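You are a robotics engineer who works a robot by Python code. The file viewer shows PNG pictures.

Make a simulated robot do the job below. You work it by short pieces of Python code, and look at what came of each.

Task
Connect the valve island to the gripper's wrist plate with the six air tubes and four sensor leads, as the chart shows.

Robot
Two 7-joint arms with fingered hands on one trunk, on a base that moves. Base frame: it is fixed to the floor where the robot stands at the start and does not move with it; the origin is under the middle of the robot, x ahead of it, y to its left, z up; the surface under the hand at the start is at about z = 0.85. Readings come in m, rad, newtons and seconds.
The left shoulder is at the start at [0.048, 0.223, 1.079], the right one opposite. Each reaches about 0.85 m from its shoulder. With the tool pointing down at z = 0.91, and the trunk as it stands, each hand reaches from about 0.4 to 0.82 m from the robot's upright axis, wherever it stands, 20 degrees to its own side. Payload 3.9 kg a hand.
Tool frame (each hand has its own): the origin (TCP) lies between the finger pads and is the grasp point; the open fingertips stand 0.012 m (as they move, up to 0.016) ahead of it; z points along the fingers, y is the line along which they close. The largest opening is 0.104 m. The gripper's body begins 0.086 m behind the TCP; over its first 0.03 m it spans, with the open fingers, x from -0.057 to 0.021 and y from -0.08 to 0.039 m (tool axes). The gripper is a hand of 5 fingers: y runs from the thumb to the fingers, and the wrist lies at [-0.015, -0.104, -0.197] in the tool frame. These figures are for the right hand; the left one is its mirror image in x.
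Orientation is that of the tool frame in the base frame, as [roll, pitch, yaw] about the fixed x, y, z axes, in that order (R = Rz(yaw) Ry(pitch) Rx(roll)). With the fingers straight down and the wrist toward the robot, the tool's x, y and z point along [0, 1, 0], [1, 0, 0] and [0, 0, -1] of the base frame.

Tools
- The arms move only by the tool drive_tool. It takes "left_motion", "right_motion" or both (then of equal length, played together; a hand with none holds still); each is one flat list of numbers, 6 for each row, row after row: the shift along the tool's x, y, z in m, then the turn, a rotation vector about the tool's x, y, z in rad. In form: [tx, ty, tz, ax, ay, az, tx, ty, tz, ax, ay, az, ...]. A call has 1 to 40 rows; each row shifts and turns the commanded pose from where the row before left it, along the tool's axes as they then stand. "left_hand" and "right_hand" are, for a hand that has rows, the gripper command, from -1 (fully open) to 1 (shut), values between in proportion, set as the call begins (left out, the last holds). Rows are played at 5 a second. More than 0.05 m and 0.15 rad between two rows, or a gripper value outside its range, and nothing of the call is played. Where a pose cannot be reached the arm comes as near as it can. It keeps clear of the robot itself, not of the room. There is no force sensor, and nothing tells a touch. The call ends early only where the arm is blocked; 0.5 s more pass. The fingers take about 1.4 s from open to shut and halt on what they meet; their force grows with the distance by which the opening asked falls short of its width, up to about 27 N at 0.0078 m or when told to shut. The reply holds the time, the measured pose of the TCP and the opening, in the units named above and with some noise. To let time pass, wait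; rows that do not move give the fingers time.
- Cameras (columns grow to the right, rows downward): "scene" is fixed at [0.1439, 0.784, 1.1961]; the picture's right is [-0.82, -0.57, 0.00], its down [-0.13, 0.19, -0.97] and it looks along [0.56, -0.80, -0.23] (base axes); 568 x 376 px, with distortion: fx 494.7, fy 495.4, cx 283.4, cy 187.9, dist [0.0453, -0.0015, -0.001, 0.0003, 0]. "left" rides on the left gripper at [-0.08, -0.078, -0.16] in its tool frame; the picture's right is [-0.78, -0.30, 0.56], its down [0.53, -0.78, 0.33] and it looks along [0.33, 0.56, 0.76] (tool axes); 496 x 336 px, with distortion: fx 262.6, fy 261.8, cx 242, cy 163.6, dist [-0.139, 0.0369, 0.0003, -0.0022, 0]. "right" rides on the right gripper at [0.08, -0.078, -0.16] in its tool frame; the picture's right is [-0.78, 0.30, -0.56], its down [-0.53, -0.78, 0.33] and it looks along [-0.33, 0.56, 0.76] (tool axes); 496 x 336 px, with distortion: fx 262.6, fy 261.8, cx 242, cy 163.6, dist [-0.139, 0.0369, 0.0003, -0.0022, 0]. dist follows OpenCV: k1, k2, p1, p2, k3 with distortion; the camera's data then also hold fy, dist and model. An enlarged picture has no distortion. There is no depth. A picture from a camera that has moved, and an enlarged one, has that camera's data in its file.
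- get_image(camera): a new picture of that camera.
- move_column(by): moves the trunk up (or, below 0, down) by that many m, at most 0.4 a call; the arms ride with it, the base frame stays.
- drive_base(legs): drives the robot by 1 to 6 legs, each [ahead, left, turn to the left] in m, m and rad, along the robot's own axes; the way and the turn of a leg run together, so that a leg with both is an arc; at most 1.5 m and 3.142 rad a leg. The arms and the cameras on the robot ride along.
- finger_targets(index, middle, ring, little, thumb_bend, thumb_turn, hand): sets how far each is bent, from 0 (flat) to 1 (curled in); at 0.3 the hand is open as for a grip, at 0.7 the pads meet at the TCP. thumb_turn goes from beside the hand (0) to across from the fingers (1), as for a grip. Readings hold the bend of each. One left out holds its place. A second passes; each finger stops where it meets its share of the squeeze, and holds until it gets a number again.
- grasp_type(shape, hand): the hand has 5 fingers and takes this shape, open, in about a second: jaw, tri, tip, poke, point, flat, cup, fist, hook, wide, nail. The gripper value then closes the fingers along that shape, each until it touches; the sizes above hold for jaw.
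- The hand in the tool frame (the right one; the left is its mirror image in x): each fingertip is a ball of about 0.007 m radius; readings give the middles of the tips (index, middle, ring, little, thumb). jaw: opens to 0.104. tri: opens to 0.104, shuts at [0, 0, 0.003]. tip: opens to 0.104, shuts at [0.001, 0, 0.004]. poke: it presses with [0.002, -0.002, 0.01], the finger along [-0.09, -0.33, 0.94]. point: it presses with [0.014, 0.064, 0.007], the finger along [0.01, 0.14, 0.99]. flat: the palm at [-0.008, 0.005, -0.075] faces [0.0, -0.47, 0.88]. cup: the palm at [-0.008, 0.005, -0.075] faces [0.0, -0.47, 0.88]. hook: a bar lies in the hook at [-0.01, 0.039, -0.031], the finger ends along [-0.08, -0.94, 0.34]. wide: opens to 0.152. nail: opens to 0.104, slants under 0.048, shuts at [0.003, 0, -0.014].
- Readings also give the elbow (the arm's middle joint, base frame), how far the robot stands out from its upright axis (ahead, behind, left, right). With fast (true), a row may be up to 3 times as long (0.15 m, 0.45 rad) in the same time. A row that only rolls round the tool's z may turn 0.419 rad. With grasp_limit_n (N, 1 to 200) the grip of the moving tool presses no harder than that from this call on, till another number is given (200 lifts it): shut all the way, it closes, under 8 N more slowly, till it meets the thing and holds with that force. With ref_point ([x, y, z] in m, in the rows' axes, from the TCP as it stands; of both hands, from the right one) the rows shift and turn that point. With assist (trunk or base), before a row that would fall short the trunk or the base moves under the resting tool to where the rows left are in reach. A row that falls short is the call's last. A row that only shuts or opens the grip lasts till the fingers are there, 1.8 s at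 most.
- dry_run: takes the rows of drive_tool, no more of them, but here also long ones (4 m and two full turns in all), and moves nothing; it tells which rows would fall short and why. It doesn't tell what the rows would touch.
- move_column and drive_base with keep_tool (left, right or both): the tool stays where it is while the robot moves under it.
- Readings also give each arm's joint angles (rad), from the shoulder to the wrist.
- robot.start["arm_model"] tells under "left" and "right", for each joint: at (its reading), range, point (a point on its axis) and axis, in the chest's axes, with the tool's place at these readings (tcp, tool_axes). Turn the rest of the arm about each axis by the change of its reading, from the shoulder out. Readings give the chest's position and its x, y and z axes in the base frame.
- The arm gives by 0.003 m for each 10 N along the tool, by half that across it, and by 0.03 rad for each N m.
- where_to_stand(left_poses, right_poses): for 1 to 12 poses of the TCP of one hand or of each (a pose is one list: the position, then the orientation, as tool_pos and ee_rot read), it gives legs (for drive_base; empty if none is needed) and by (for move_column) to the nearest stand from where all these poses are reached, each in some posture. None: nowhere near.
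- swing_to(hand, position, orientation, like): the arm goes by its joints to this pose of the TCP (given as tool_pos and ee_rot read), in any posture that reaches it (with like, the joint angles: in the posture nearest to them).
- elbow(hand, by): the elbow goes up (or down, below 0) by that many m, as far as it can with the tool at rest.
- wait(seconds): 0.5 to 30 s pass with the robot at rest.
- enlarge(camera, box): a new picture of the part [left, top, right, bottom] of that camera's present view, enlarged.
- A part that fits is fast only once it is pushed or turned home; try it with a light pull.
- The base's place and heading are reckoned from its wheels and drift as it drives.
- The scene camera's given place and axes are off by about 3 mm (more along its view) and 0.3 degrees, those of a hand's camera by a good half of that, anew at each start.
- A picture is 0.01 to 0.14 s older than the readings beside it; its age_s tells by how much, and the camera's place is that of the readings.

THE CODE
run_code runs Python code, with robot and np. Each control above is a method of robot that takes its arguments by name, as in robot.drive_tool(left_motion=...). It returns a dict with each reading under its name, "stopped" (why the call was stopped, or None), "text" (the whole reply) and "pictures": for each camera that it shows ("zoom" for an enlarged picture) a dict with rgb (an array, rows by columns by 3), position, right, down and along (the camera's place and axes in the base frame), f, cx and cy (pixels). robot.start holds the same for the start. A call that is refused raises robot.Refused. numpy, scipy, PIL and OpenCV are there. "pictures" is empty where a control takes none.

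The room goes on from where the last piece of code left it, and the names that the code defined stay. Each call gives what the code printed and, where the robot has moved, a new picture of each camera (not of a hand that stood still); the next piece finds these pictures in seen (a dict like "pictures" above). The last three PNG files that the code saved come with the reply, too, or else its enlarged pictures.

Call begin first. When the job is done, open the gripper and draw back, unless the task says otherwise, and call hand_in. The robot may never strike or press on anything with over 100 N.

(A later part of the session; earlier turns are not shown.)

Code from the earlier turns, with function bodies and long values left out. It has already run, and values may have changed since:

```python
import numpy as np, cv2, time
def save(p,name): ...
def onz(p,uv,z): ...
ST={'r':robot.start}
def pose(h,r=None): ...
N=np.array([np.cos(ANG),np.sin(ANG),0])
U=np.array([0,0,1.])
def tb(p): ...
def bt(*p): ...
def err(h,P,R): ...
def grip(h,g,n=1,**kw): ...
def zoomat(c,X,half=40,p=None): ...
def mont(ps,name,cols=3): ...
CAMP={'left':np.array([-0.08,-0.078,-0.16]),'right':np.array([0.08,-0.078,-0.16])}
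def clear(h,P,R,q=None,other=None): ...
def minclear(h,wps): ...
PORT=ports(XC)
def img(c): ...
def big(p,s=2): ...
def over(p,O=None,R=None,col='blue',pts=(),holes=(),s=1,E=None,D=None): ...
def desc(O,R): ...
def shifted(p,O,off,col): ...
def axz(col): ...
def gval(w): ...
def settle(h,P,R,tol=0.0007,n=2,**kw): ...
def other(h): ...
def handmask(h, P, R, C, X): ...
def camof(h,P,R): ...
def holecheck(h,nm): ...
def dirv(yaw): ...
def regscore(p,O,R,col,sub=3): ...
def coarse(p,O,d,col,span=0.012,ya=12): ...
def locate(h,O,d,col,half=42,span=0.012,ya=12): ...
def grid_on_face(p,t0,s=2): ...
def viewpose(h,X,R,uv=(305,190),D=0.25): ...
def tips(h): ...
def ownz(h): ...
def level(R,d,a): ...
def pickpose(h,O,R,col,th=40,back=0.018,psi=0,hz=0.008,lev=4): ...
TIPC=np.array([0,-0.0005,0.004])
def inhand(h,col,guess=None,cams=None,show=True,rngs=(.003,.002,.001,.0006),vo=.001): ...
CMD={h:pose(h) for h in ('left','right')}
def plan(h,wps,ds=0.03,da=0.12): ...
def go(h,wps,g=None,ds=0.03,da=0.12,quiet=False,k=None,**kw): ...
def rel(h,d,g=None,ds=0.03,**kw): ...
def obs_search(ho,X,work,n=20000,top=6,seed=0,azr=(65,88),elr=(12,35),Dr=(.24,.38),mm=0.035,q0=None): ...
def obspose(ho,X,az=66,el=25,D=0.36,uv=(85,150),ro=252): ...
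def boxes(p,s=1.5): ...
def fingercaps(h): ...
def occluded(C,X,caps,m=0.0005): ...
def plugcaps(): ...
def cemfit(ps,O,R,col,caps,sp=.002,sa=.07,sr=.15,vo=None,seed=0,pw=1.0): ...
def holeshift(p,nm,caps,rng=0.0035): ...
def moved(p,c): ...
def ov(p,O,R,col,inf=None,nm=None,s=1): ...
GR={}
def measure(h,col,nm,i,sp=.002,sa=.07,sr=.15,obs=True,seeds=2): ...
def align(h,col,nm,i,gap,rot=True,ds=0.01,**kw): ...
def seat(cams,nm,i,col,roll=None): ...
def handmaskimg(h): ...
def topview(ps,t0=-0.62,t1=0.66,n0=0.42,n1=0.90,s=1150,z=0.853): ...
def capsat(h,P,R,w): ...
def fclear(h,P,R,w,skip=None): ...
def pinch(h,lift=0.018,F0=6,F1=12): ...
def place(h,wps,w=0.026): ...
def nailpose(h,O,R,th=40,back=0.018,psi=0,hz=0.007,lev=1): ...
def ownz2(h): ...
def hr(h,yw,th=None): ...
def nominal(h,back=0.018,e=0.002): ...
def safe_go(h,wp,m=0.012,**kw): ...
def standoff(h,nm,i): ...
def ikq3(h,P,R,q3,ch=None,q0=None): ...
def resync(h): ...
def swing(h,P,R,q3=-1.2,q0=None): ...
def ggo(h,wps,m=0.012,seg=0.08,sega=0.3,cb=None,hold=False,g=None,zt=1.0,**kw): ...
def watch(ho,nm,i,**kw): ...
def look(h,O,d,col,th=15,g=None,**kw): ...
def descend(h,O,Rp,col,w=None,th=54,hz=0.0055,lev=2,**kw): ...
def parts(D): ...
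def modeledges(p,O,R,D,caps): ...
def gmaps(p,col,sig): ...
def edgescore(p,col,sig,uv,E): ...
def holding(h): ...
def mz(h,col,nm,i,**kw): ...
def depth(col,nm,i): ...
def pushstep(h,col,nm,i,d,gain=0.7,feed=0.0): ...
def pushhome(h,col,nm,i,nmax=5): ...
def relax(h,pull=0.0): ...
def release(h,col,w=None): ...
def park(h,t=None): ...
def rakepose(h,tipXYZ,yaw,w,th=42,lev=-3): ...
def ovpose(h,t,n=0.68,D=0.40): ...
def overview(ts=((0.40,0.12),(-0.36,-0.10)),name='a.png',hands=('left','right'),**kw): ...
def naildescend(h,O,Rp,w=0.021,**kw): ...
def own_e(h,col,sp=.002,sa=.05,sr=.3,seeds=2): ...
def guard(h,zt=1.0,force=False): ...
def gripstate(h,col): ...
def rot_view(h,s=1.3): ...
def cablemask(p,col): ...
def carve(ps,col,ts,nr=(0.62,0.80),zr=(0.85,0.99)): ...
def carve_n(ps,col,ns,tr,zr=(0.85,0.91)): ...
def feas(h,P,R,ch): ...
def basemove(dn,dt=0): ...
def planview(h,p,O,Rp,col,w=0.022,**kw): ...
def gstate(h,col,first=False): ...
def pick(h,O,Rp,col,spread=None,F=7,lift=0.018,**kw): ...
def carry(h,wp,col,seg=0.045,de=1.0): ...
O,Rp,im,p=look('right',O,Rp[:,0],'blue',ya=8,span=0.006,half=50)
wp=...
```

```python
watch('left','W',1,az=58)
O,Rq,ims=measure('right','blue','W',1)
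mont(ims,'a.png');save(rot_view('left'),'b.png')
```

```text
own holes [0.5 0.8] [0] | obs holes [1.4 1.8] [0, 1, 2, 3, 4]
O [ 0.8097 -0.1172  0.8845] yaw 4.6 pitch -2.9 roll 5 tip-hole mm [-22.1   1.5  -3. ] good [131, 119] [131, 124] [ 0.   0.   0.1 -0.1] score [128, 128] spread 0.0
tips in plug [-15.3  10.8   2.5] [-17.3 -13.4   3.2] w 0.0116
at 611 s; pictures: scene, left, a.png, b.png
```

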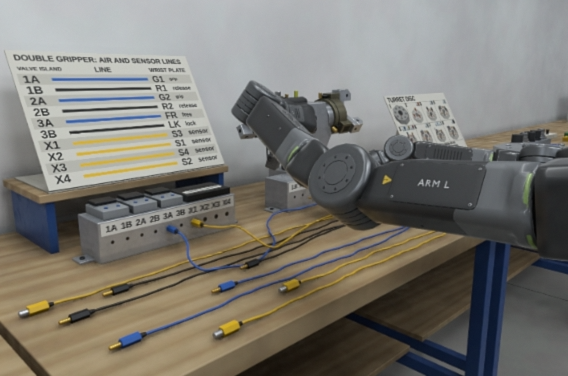

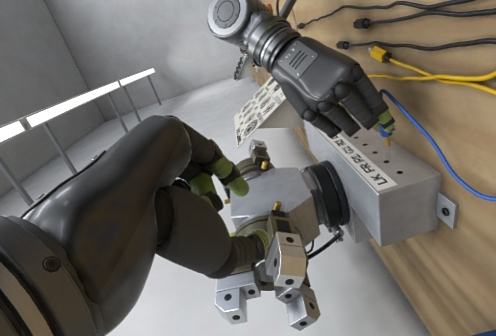

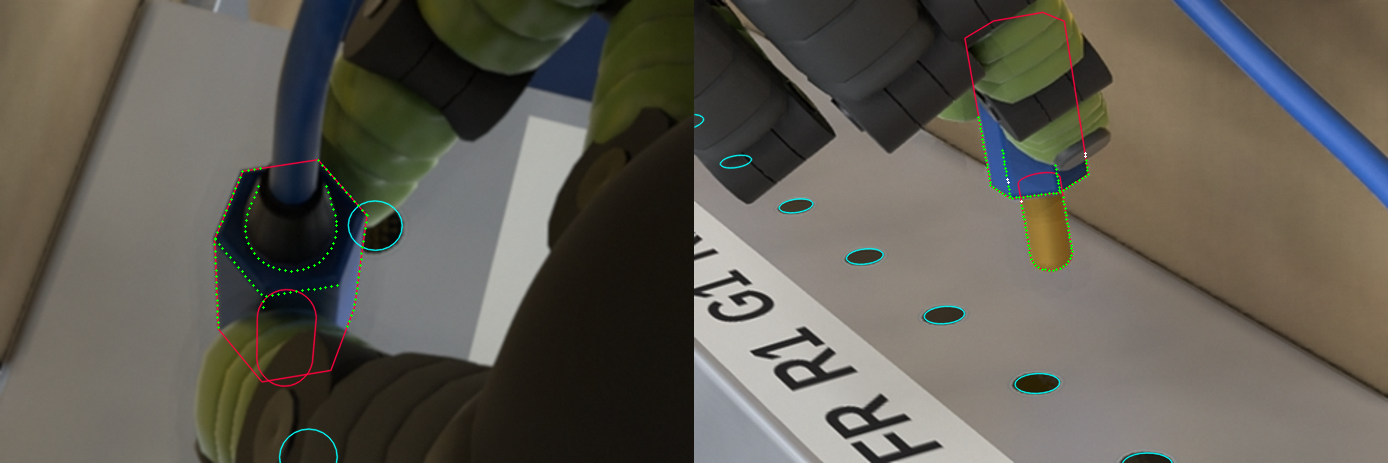

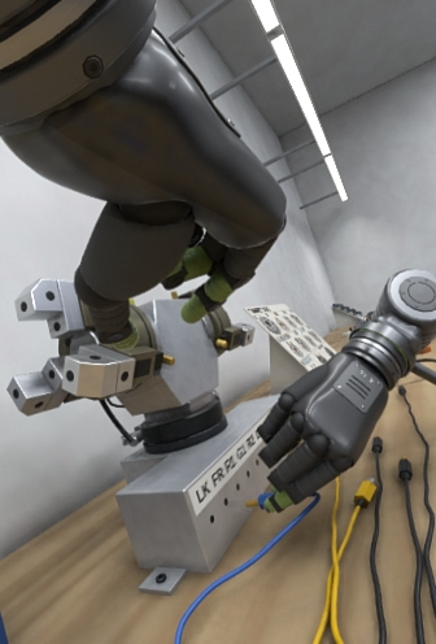

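```python
h='right';col='blue';nm='W';i=1
align(h,col,nm,i,0.003);O,Rq,ims=mz(h,col,nm,i)
align(h,col,nm,i,0.002,rot=0);O,Rq,ims2=mz(h,col,nm,i)
mont(ims+ims2,'a.png',2)
```

```text
own holes [1.5 1.1] [2, 3, 4] | obs holes [0.8 1.3] [0, 1, 2]
O [ 0.828  -0.1162  0.8877] yaw -0.1 pitch 0.3 roll 4 tip-hole mm [-3.8  1.2  1. ] good [130, 104] [133, 104] [ 0.   0.   0.1 -0.1] score [112] spread 0.0
tips in plug [-14.6  10.2   3.1] [-16.6 -14.    3.9] w 0.0116
own holes [0.8 1.5] [2, 3, 4] | obs holes [0.8 1.5] [0, 1, 2]
O [ 0.8296 -0.1178  0.8869] yaw -0.5 pitch 0.3 roll 4 tip-hole mm [-2.1 -0.4  0.2] good [129, 108] [129, 109] [ 0.   0.   0.1 -0. ] score [112] spread 0.0
tips in plug [-15.6  11.1   2.3] [-17.4 -13.2   3. ] w 0.0116
at 613 s; pictures: scene, right, a.png
```

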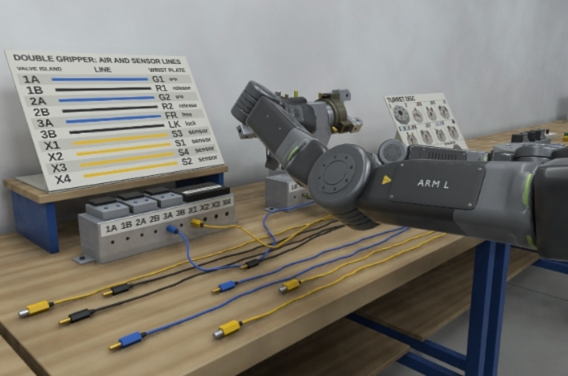

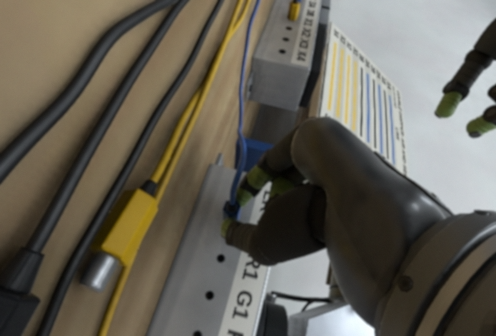

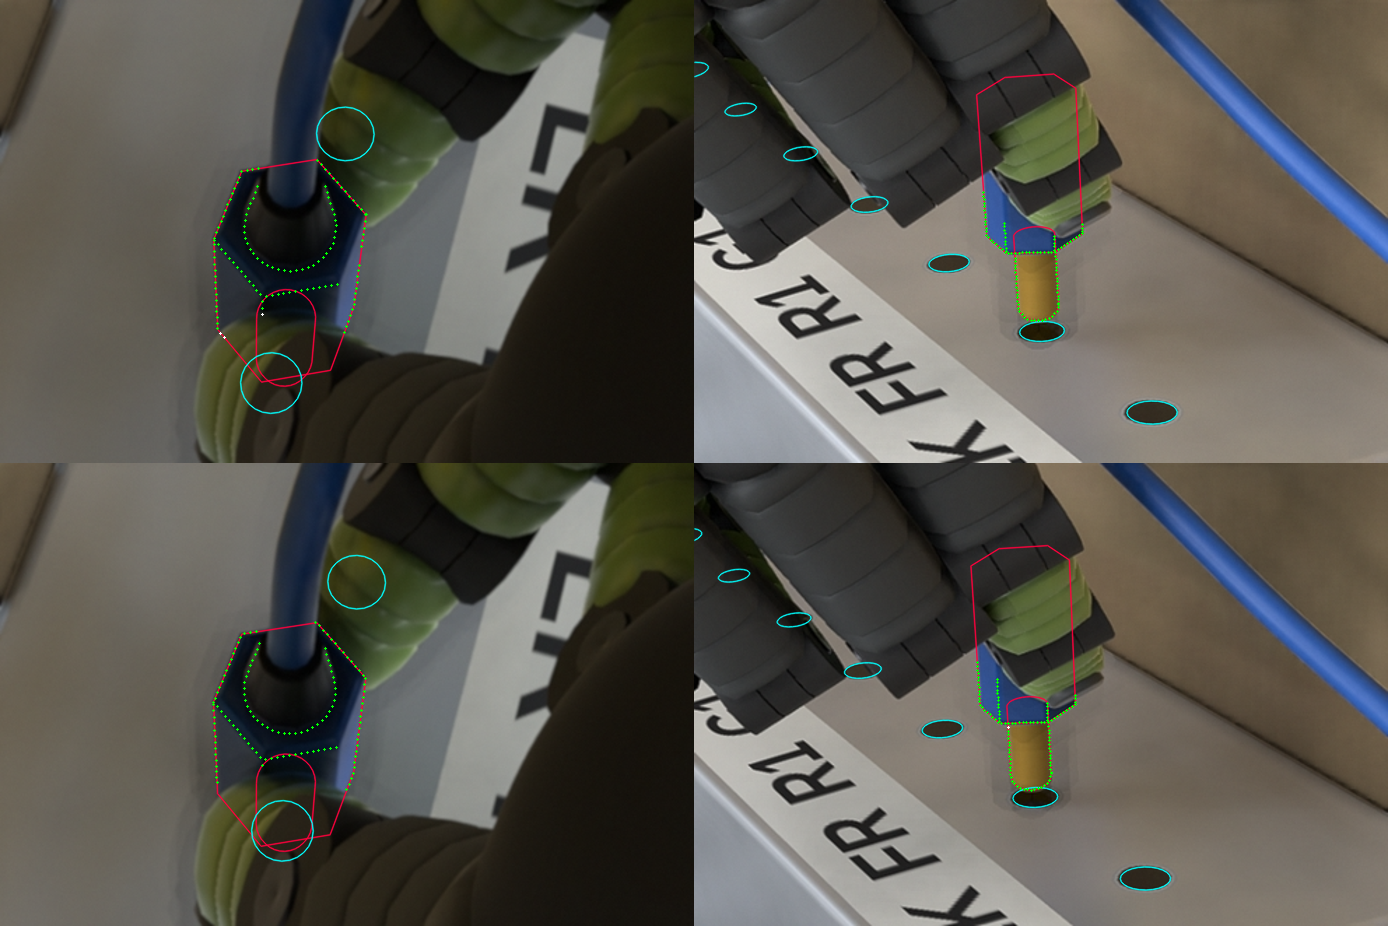

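```python
rel(h,(0.008,0.0002,-0.0001),ds=0.002,k=0);O,Rq,ims=mz(h,col,nm,i);print(depth(col,nm,i))
mont(ims,'a.png',2)
```

```text
right at [ 0.818  -0.1161  0.8921] err mm [ 0.5 -1.1 -0.4] deg [-0.1  0.   0.2] w 0.0088
own holes [0.6 0.9] [2, 3] | obs holes [0.9 1.3] [0, 2]
O [ 0.8356 -0.117   0.8841] yaw -1.2 pitch 10.3 roll 1 tip-hole mm [3.6 0.2 0.2] good [150, 77] [151, 84] [-0.1  0.1  0.  -0. ] score [84] spread 0.0
tips in plug [-13.4   9.9   9.1] [-13.6 -10.3   8.8] w 0.0088
0.0038521360298000695
at 615 s; pictures: scene, right, a.png
```

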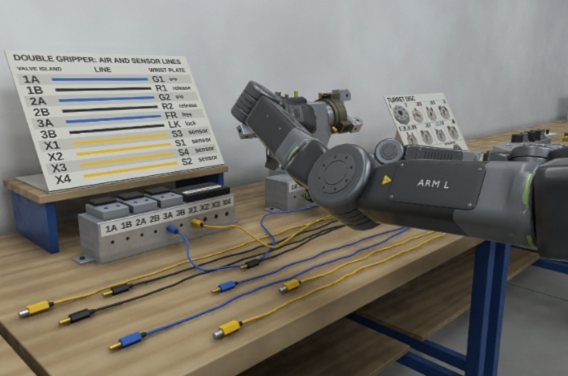

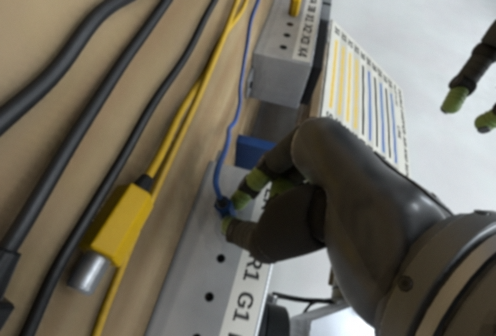

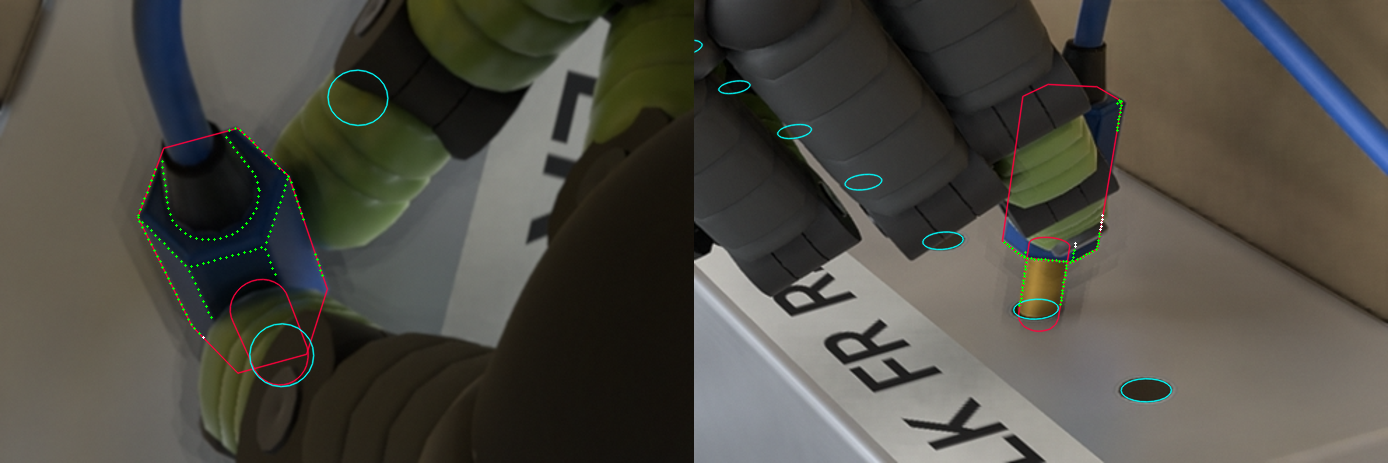

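```python
P,R=CMD[h]
go(h,[(P+bt(0.001,0,0.003),R),(P+bt(0.0035,0,0.004),R),(P+bt(0.007,0,0.004),R)],ds=0.003,k=0)
O,Rq,ims=measure(h,col,nm,i,sp=.003,sa=.1,sr=.15,seeds=2);print(depth(col,nm,i),holding(h))
mont(ims,'a.png',2)
```

```text
right at [ 0.8268 -0.1163  0.8954] err mm [-1.3 -0.9  0.3] deg [-0.1  0.   0.2] w 0.006
own holes [-0.6  0.7] [0] | obs holes [0.8 1.4] [0]
O [ 0.8357 -0.1172  0.8831] yaw -1.9 pitch 16.2 roll -4 tip-hole mm [ 3.3 -0.2  0.7] good [187, 150] [190, 159] [ 0.   0.   0.1 -0.1] score [130, 129] spread 0.0
tips in plug [-3.3  6.7 11. ] [-4.3 -8.6 12.2] w 0.006
0.003966483720340076 0.015379531852432961
at 616 s; pictures: scene, right, a.png
```

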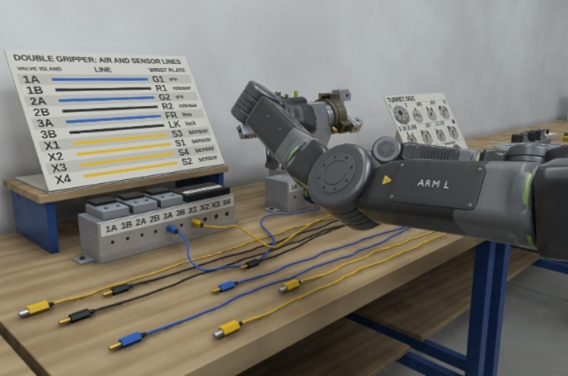

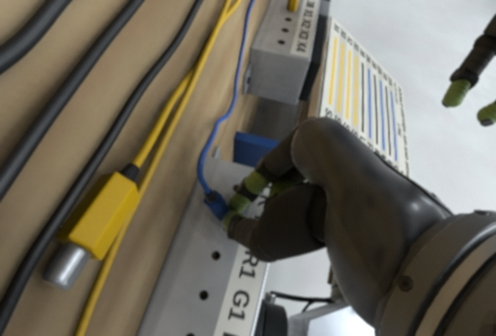

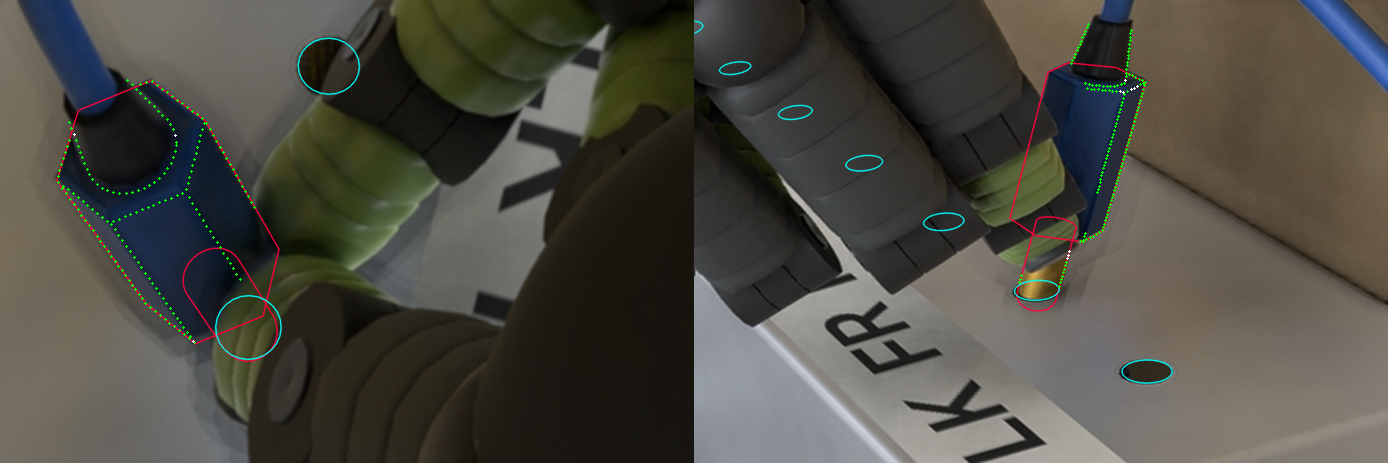

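```python
O0,Rq0=O.copy(),Rq.copy()
def setplug(h,O,Rq):
    P,R=pose(h);GR[h]=(R.T@(O-P),R.T@Rq)
def tipsmid(h):
    P,R=pose(h);f=np.array(ST['r'][h+'_fingertips']);return P+R@((f[0]+f[4])/2)
rel(h,(-0.001,0,0.0015),ds=0.003,k=0,quiet=True)
grip(h,gval(0.023),4)
setplug(h,O0,Rq0);O,Rq,ims=mz(h,col,nm,i)
tg=O-Rq[:,0]*0.0185+U*0.000;d=tb(tg-tipsmid(h));print(d)
mont(ims,'a.png',2)
```

```text
own holes [-0.4 -0. ] [0] | obs holes [0.6 1.2] [0]
O [ 0.8405 -0.1151  0.8835] yaw -3.9 pitch 17.3 roll -4 tip-hole mm [8.  1.4 1.4] good [7, 55] [232, 121] [0.  0.  0.  0.1] score [18] spread 0.0
tips in plug [-6.5 14.4 15.5] [ -8.1 -22.3  15.1] w 0.0232
[-0.0059  0.0044 -0.0179]
at 619 s; pictures: scene, right, a.png
```

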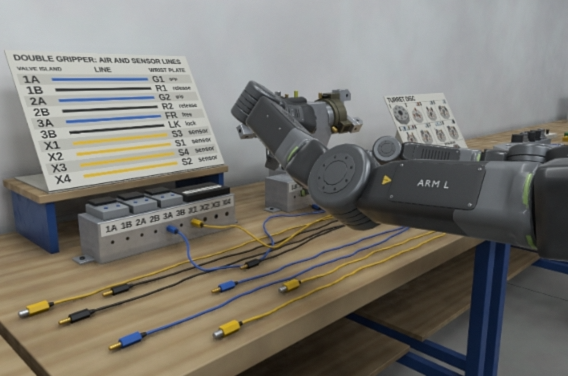

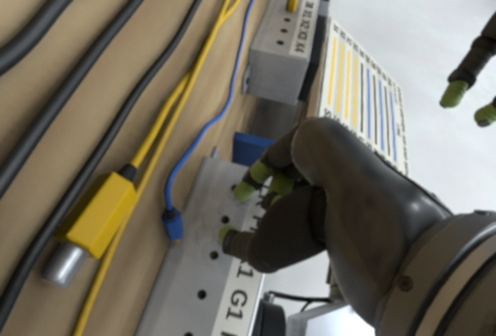

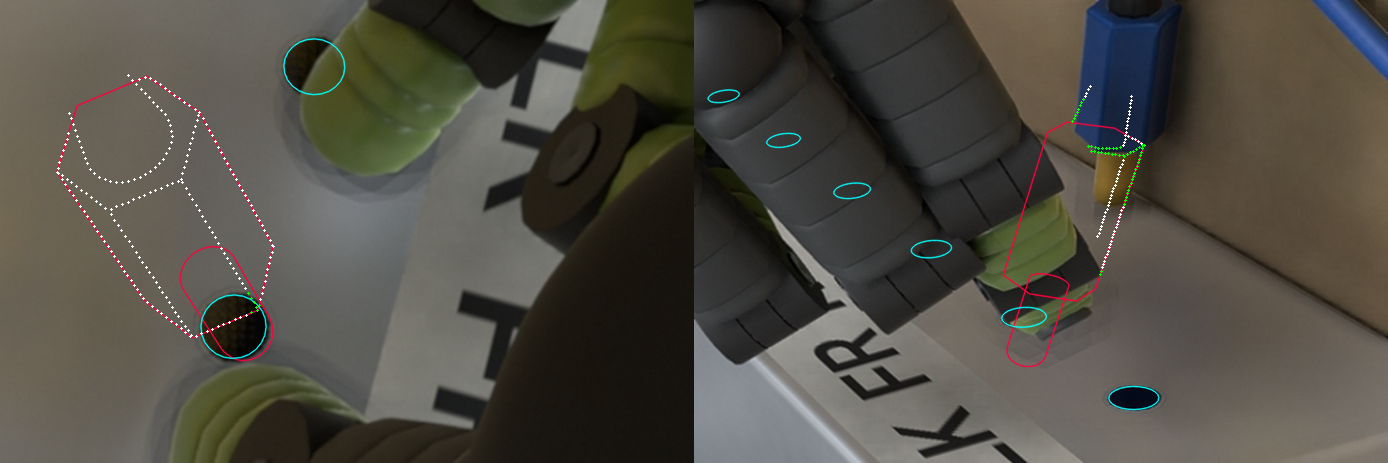

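```python
p2=img('left');p1=img('right')
def onz_(p,uv,z): 
    return onz(p,uv,z)
X=onz(p1,(173,225),0.8545);print(tb(X))
rel(h,(-0.03,0,0.03),quiet=True)
O,Rp,im,p=look(h,X+0.013*N,dirv(-5),'blue',g=gval(0.024),ya=30,span=0.016)
mont([im,rot_view('right',1),rot_view('left',1)],'a.png')
```

```text
[ 0.8211 -0.1397  0.8545]
CLEARANCE [('plate', (0.0, 0)), ('fix2', (-0.0, 12)), ('fix', (0.001, 11))]
Traceback (most recent call last):
  File "code128", line 6, in <module>
    O,Rp,im,p=look(h,X+0.013*N,dirv(-5),'blue',g=gval(0.024),ya=30,span=0.016)
              ~~~~^^^^^^^^^^^^^^^^^^^^^^^^^^^^^^^^^^^^^^^^^^^^^^^^^^^^^^^^^^^^
RuntimeError: clearance
at 620 s; pictures: scene, right
```

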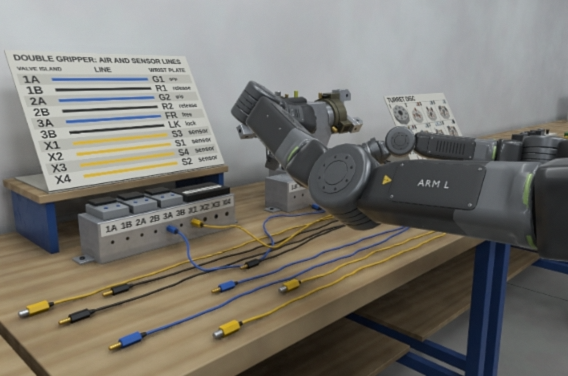

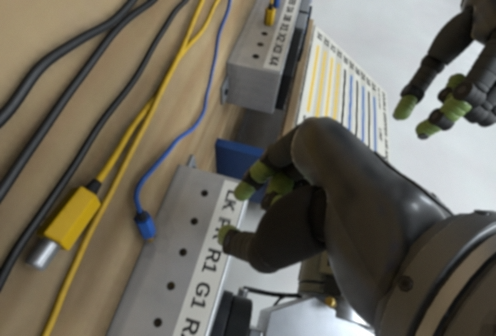

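```python
O1,R1,im1,pa=locate('left',bt(0.83,-0.138,0.8545),dirv(-10),'blue',span=0.016,ya=30,half=50)
O2,R2,im2,pb=locate('right',O1,R1[:,0],'blue',span=0.008,ya=20,half=50)
mont([im1,im2],'a.png')
```

```text
O [ 0.8331 -0.1408  0.855 ] yaw -12.6 pitch 0.0 roll 0 [62] 46 0.04 moved 1.0
O [ 0.8344 -0.1433  0.855 ] yaw -11.6 pitch 0.0 roll 0 [62] 58 0.07 moved 1.4
at 620 s; pictures: a.png
```

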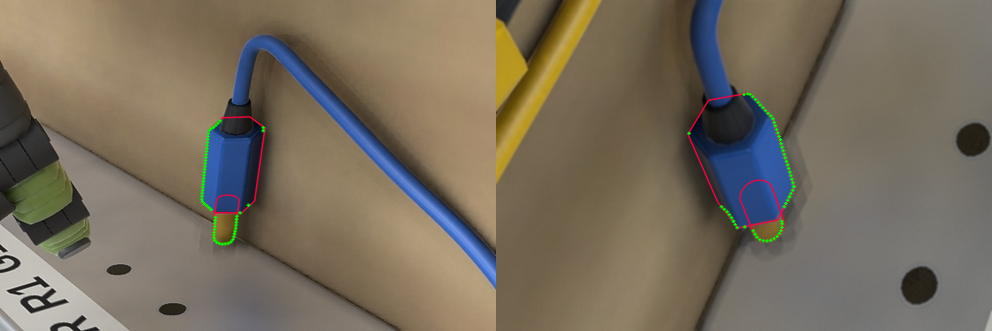

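```python
def freefit(O,Rp,col,nm=None,cams=('right','left'),sp=.002,sa=.1,sr=.25,half=42,seeds=2):
    caps=fingercaps('left')+fingercaps('right')+plugcaps();hc=caps+[(O-Rp[:,0]*.03,O+Rp[:,0]*0.008,0.008)];ps=[];vo=[]
    for c in cams:
        p=zoomat(c,O-0.008*Rp[:,0],half);hs=nm and (holeshift(p,nm,hc) or holeshift(zoomat(c,O,90),nm,hc))
        ps.append(moved(p,hs[0]) if hs else p);vo.append(.0002 if hs else .001)
        if hs: print(c,(hs[0]*1000).round(1),hs[1])
    fits=[cemfit(ps,O,Rp,col,caps,sp,sa,sr,vo,seed=k) for k in range(seeds)];fits.sort(key=lambda f:-f[2]['score']);O,Rq,inf=fits[0]
    print(desc(O,Rq),inf['good'],inf['n'],inf['off'],[round(f[2]['score']) for f in fits])
    return O,Rq,[ov(p,O,Rq,col,f_,None,1.4) for p,f_ in zip(inf['ps'],inf['info'])]
O,Rp,ims=freefit(O1,R1,'blue','W');mont(ims,'a.png')
P,R=pickpose(h,O,Rp,'blue',th=54,hz=0.005,lev=2);print(fclear(h,P,R,0.024),clear(h,P,R))
```

```text
right [0.3 1.4] [2]
left [0.9 1.4] [1, 2]
O [ 0.8324 -0.1426  0.8548] yaw -11.8 pitch -0.2 roll -0 [215, 257] [246, 302] [-0.  -0.1 -0.  -0. ] [241, 241]
[('plate', (19.2, 8)), ('fix2', (52.5, 15))] {'table': (-0.005, 5), 'valve': (0.203, 2), 'valve2': (0.209, 2), 'chart': (0.187, 11), 'plate': (0.022, 0), 'fix': (0.074, 11), 'fix2': (0.053, 12), 'arm': (0.133, 14)}
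at 620 s; pictures: a.png
```

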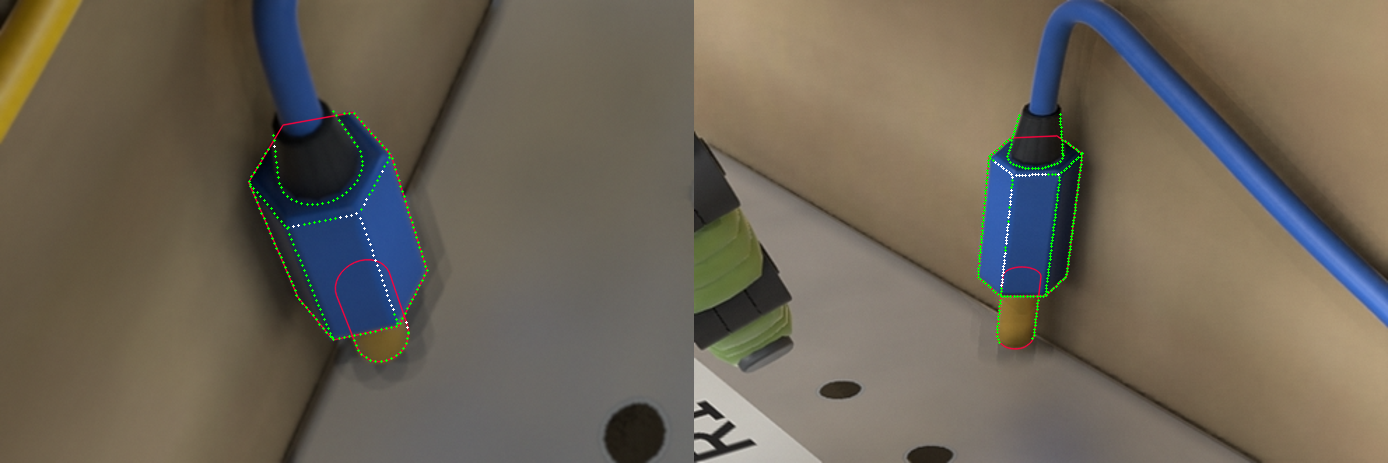

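```python
def gripinfo(h,O,Rq):
    P,R=pose(h);f=np.array(ST['r'][h+'_fingertips']);a,b=Rq.T@(P+R@f[0]-O),Rq.T@(P+R@f[4]-O);u=(b-a)[1:];u/=np.linalg.norm(u)
    up=(Rq.T@U)[1:];nrm=np.array([-u[1],u[0]]);nrm*=np.sign(nrm@up);e=((a+b)[1:]/2)@nrm
    dev=(np.degrees(np.arctan2(u[1],u[0])))%60-30
    print('grip: e %.1f mm, off-flats %.0f deg, back %.1f/%.1f, sep %.1f'%(e*1000,dev,-a[0]*1000,-b[0]*1000,np.linalg.norm(a-b)*1000));return e,dev
P,R=descend(h,O,Rp,'blue',hz=0.0045,lev=2,back=0.018)
O,Rp,ims=freefit(O,Rp,'blue','W',sp=.001,sa=.04,sr=.1,seeds=1);gripinfo(h,O,Rp);mont(ims,'a.png')
```

```text
clear [('plate', (19.2, 8)), ('fix2', (52.5, 15))] cam [ 0.6215 -0.1789  0.8835]
right at [ 0.8107 -0.1387  0.858 ] err mm [ 1.   0.9 -2.1] deg [ 0.1  0.3 -0.1] w 0.0231
[ 0.8179 -0.1217  0.8566] [ 0.8104 -0.1591  0.8574] [1.4, 0.471, -1.237, 0.955, 1.471, -0.468, -1.393]
left [0.9 1.5] [1, 2]
O [ 0.8326 -0.1435  0.8543] yaw -10.9 pitch -0.1 roll -0 [182, 59] [184, 70] [ 0.   1.2  0.  -0. ] [103]
grip: e 2.6 mm, off-flats 29 deg, back 18.6/18.9, sep 38.2
at 623 s; pictures: scene, right, a.png
```

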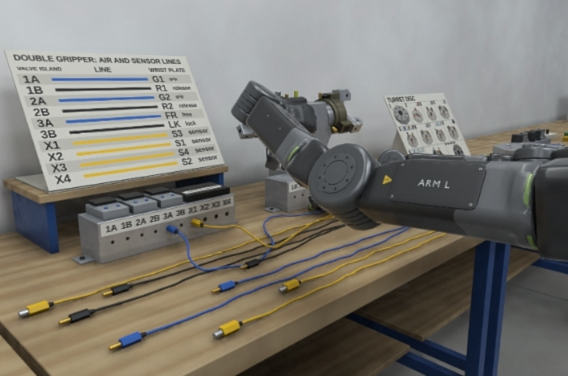

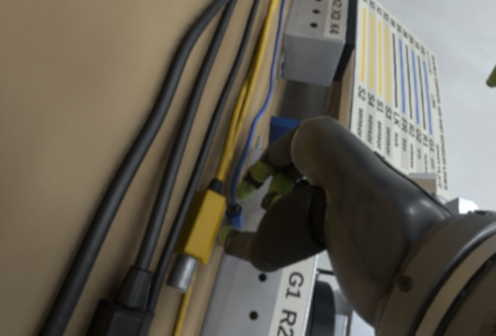

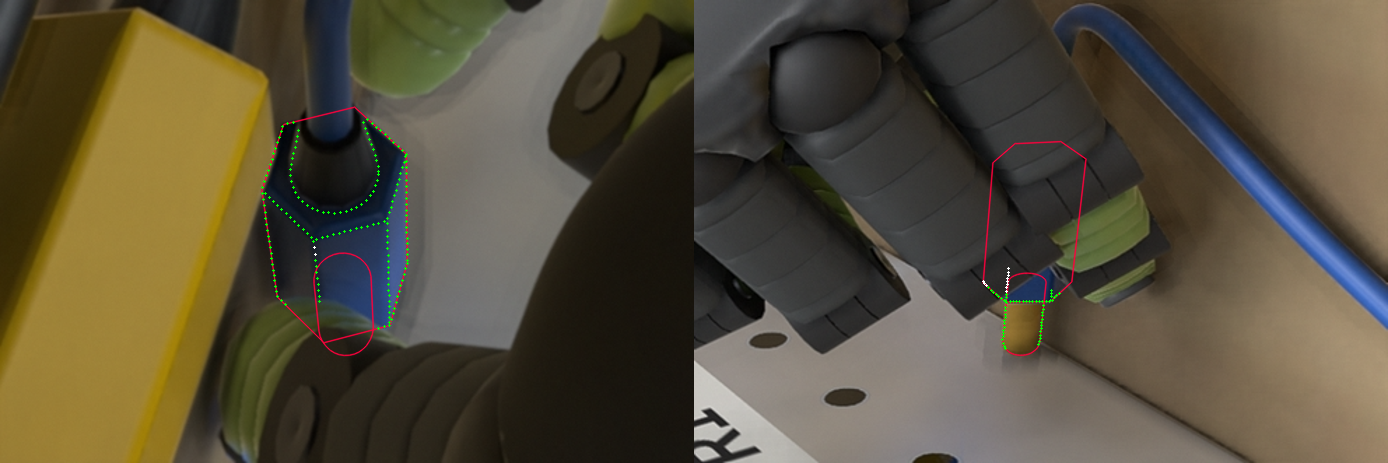

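```python
grip(h,1,grasp_limit_n=6);setplug(h,O,Rp)
O,Rp,ims=freefit(O,Rp,'blue','W',sp=.001,sa=.04,sr=.25,seeds=1);gripinfo(h,O,Rp);setplug(h,O,Rp)
rel(h,(-0.005,0,0.014),ds=0.005,k=0)
def ing(h,col,nm=None,**kw):
    P,R=pose(h);o,r=GR[h];a=dict(sp=.0015,sa=.05,sr=.2,seeds=1);a.update(kw)
    O,Rq,ims=freefit(P+R@o,R@r,col,nm,**a);setplug(h,O,Rq);gripinfo(h,O,Rq);return O,Rq,ims
O,Rp,ims2=ing(h,'blue','W');mont(ims+ims2,'a.png',2)
```

```text
left [0.8 1.5] [1, 2]
O [ 0.8333 -0.1427  0.8541] yaw -14.1 pitch -0.5 roll -3 [114, 59] [125, 73] [ 0.6 -0.4  0.   0. ] [81]
grip: e 3.3 mm, off-flats 29 deg, back 19.0/19.6, sep 27.0
right at [ 0.8069 -0.1384  0.8694] err mm [-0.2  0.6  0.5] deg [ 0.1  0.  -0. ] w 0.0089
right [ 0.  -0.5] [3]
left [1.  1.6] [1, 2, 3]
O [ 0.8268 -0.1426  0.8637] yaw -13.4 pitch -1.6 roll 4 [137, 86] [144, 87] [ 0.   0.   0.  -0.1] [100]
grip: e 2.9 mm, off-flats 20 deg, back 18.0/16.6, sep 23.1
at 625 s; pictures: scene, right, a.png
```

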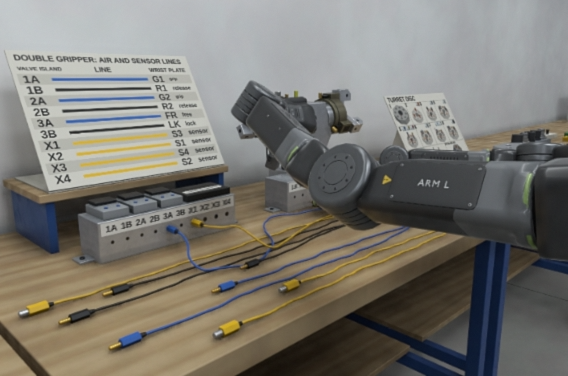

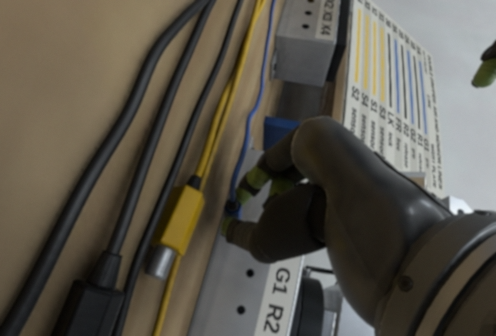

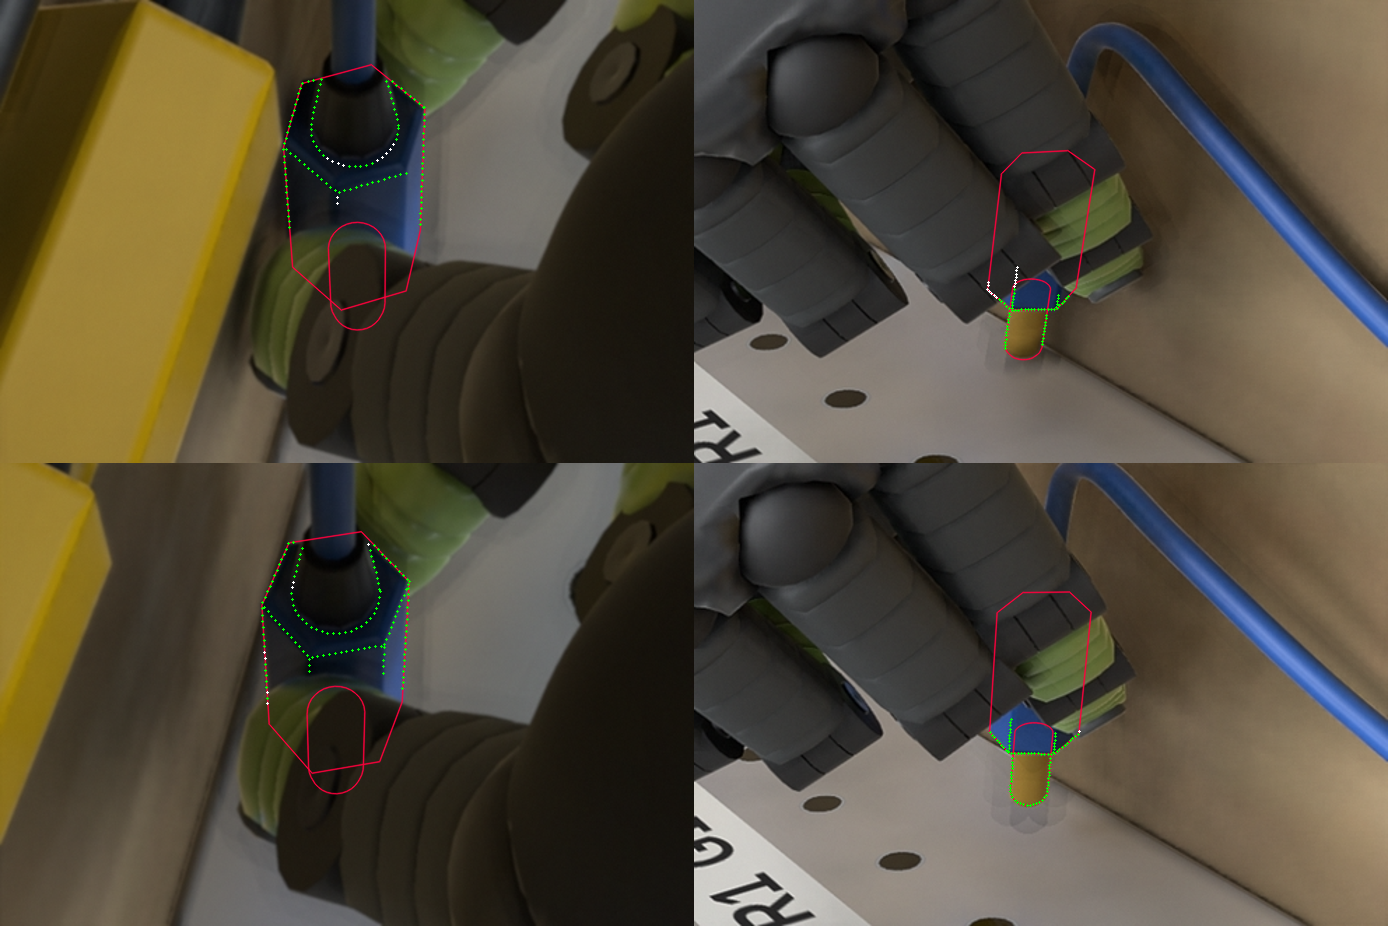

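```python
ps=[('left',img('left')),('right',img('right'))]
save(topview(ps[:1],t0=-0.35,t1=0.1,n0=0.65,n1=0.88,s=3000,z=0.851),'a.png')
save(topview(ps[1:],t0=-0.35,t1=0.1,n0=0.65,n1=0.88,s=3000,z=0.851),'b.png')
```

```text
at 625 s; pictures: a.png, b.png
```

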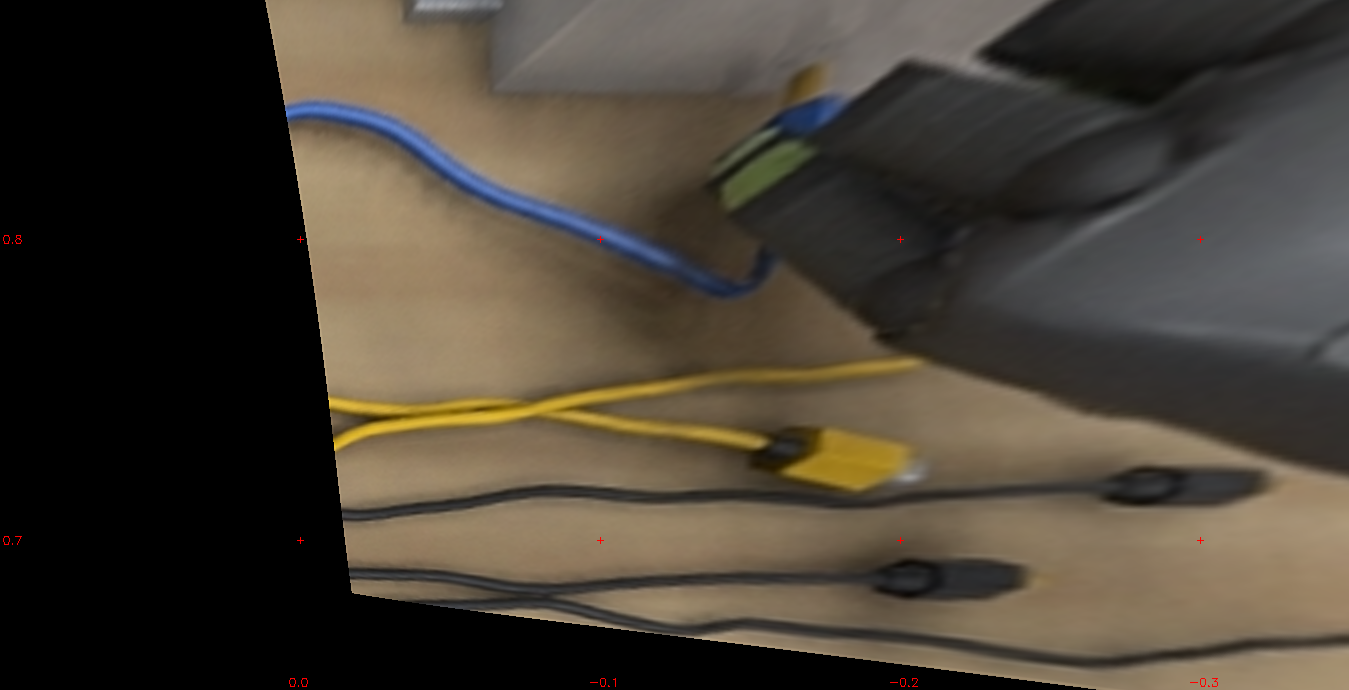

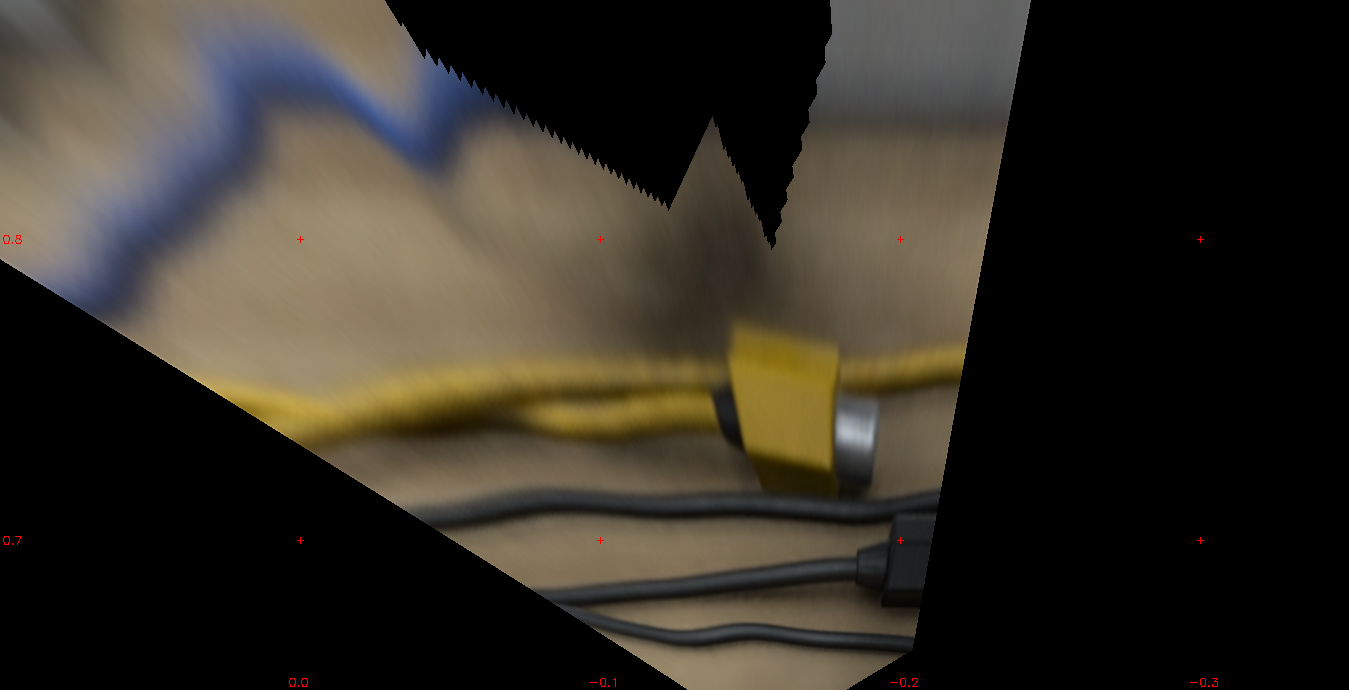

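```python
Oa,Ra,im1,pa=locate('left',bt(0.722,-0.187,0.8555),dirv(-105),'yellow',span=0.012,ya=15,half=42)
Oa,Ra,ims=freefit(Oa,Ra,'yellow',None,sp=.002,sa=.03,sr=.1,seeds=1,half=60)
mont([im1]+ims,'a.png')
```

```text
O [ 0.7228 -0.1758  0.856 ] yaw -102.0 pitch 0.0 roll 0 [98] 65 0.12 moved 0.2
O [ 0.7237 -0.1785  0.8552] yaw -102.5 pitch 0.3 roll -2 [229, 208] [232, 211] [-0.3 -0.   0.5 -0.5] [206]
at 625 s; pictures: none, as the robot has not moved
```

```python
def poseforplug(h,gp,yaw,th=54):
    # tool pose that puts the grip point (on the plug axis, 18 mm behind the front) at gp
    R=hr(h,yaw,th);o,r=GR[h];return gp-R@(o-r[:,0]*0.018),R
top=Oa-Ra[:,0]*0.013+U*0.007
P0,R0=CMD[h]
w1=(P0+bt(-0.012,0,0.012),R0);w2=poseforplug(h,top+U*0.016,-70)
ST['g0']=gstate(h,'blue')[:4]
carry(h,[w1,w2],'blue',de=None)
O,Rp,ims=ing(h,'blue');print('grip pt rel top',tb(O-Rp[:,0]*0.018-top));mont(ims,'a.png');save(rot_view('left'),'b.png')
```

```text
[ 0.795 -0.138  0.882] e 3.4 flat 28 th 55 yaw -2 q6 -0.483
[ 0.781 -0.143  0.882] e 1.8 flat 29 th 55 yaw -1 q6 -0.583
[ 0.767 -0.148  0.883] e 2.7 flat 28 th 55 yaw -1 q6 -0.812
[ 0.753 -0.153  0.883] e 2.7 flat 29 th 55 yaw -1 q6 -1.044
[ 0.739 -0.158  0.883] e 3.2 flat 29 th 55 yaw -1 q6 -1.253
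[ 0.725 -0.164  0.883] e 2.4 flat 28 th 55 yaw -1 q6 -1.452
O [ 0.7328 -0.185   0.8764] yaw -71.9 pitch -1.0 roll 3 [125, 47] [130, 96] [1.1 0.9 1.9 0. ] [75]
grip: e 4.3 mm, off-flats 21 deg, back 21.0/19.6, sep 23.1
grip pt rel top [ 0.0007 -0.0021  0.0146]
at 632 s; pictures: scene, right, c.png, a.png, b.png
```

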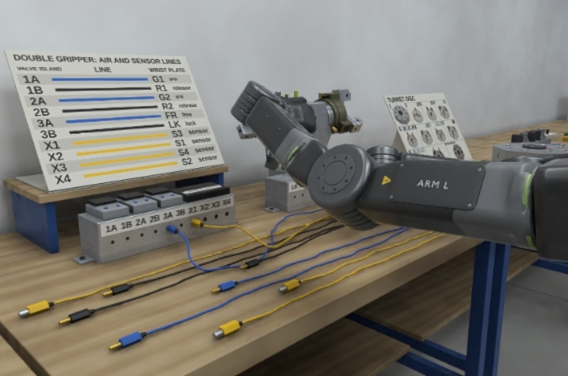

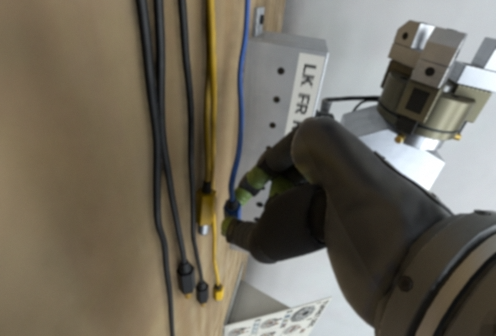

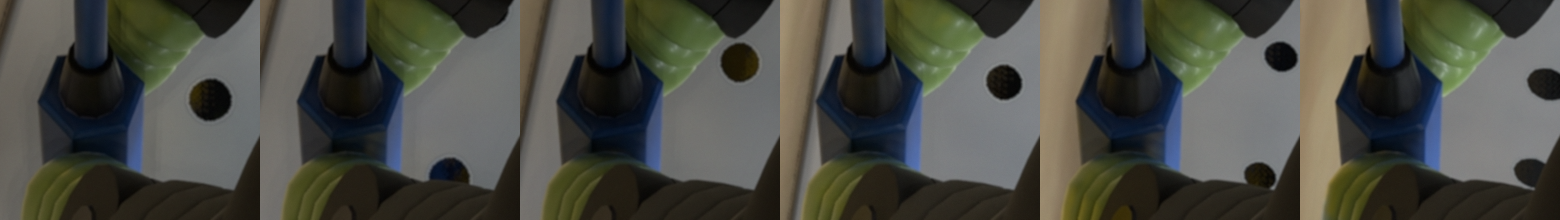

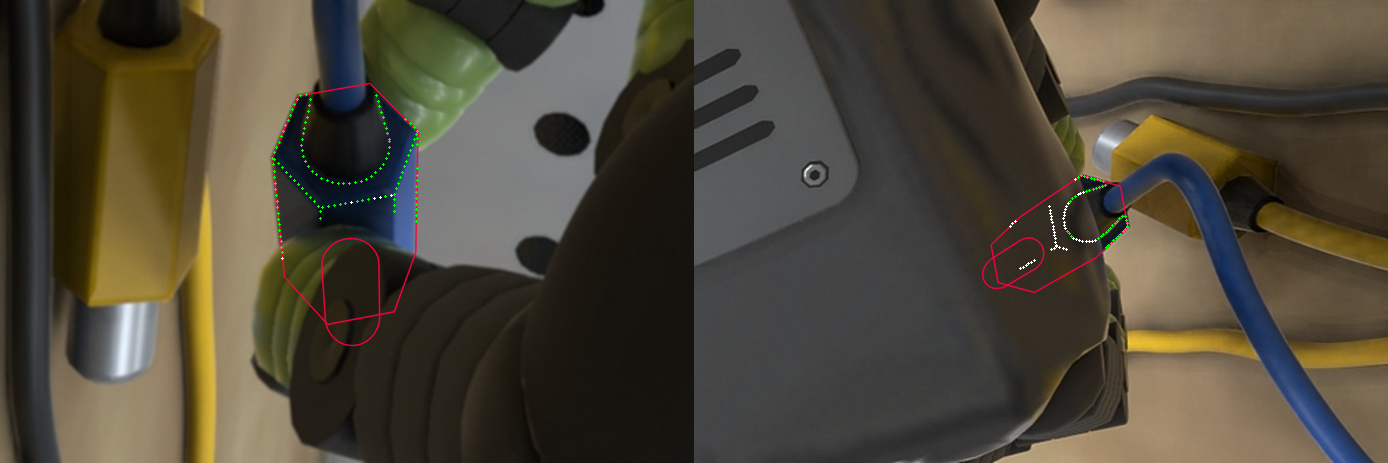

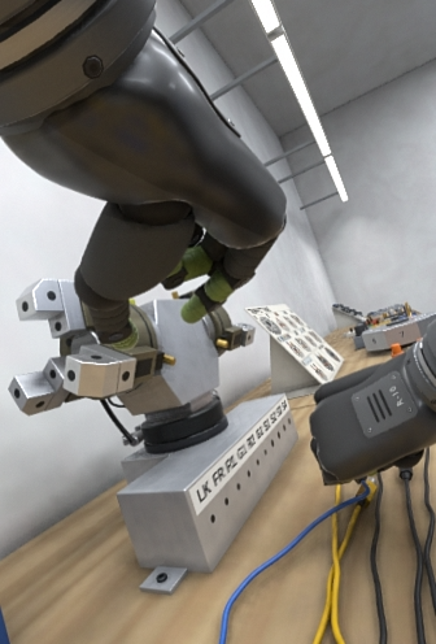

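```python
def hexpos(h,col):
    # the place of the rear face in the own view, as mm up (in the hand) and sideways
    P,R=pose(h);o,r=GR[h];p=ownz(h)
    O,Rq,inf=cemfit([p],P+R@o,R@r,col,fingercaps(h),.0012,.04,.2,[.00002]);o,r=R.T@(O-P),R.T@Rq
    rear=o-r[:,0]*0.026;C=CAMP[h];v=rear-C;v/=np.linalg.norm(v);ref=TIPC-r[:,0]*0.008;k=np.linalg.norm(ref-C)
    o=o+(C+v*k-rear);GR[h]=(o,r);rear=C+v*k
    up=np.array([1 if h=='left' else -1,0,0])*np.sin(np.radians(54))-np.array([0,0,1])*np.cos(np.radians(54))
    gp=o-r[:,0]*0.018;y=r.T@np.array([0,1,0]);dev=np.degrees(np.arctan2(y[2],y[1]))%60-30
    return (TIPC-gp)@up*1000,dev,np.degrees(np.arcsin(r[:,0]@up)),np.degrees(np.arcsin(r[1,0])),ov(p,O,Rq,col,inf['info'][0])[40:300,110:390]
ims=[]
def st(tag=''):
    s=hexpos(h,col);ims.append(s[4]);print(tag,'z %.4f'%pose(h)[0][2],'lag %.1f'%(err(h,*CMD[h])[0][2]*1000),'e %.1f flat %.0f pitch %.0f yaw %.0f'%s[:4],'hold %.1f'%(holding(h)*1000))
st()
rel(h,(0,0.001,-0.008),ds=0.004,k=0,quiet=True);st()
for k in range(3):
    rel(h,(0,0,-0.002),ds=0.002,k=0,quiet=True,grasp_limit_n=4);st()
mont(ims,'a.png',6)
```

```text
z 0.8834 lag -0.0 e 2.5 flat 28 pitch -1 yaw -1 hold 23.1
 z 0.8749 lag 0.5 e 1.9 flat 28 pitch -1 yaw -1 hold 23.1
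 z 0.8731 lag 0.3 e 2.4 flat 29 pitch -0 yaw -1 hold 23.1
 z 0.8722 lag -0.8 e -0.1 flat -28 pitch -0 yaw -0 hold 24.1
 z 0.8733 lag -3.9 e 2.2 flat -28 pitch -0 yaw -1 hold 24.1
at 635 s; pictures: scene, right, a.png
```

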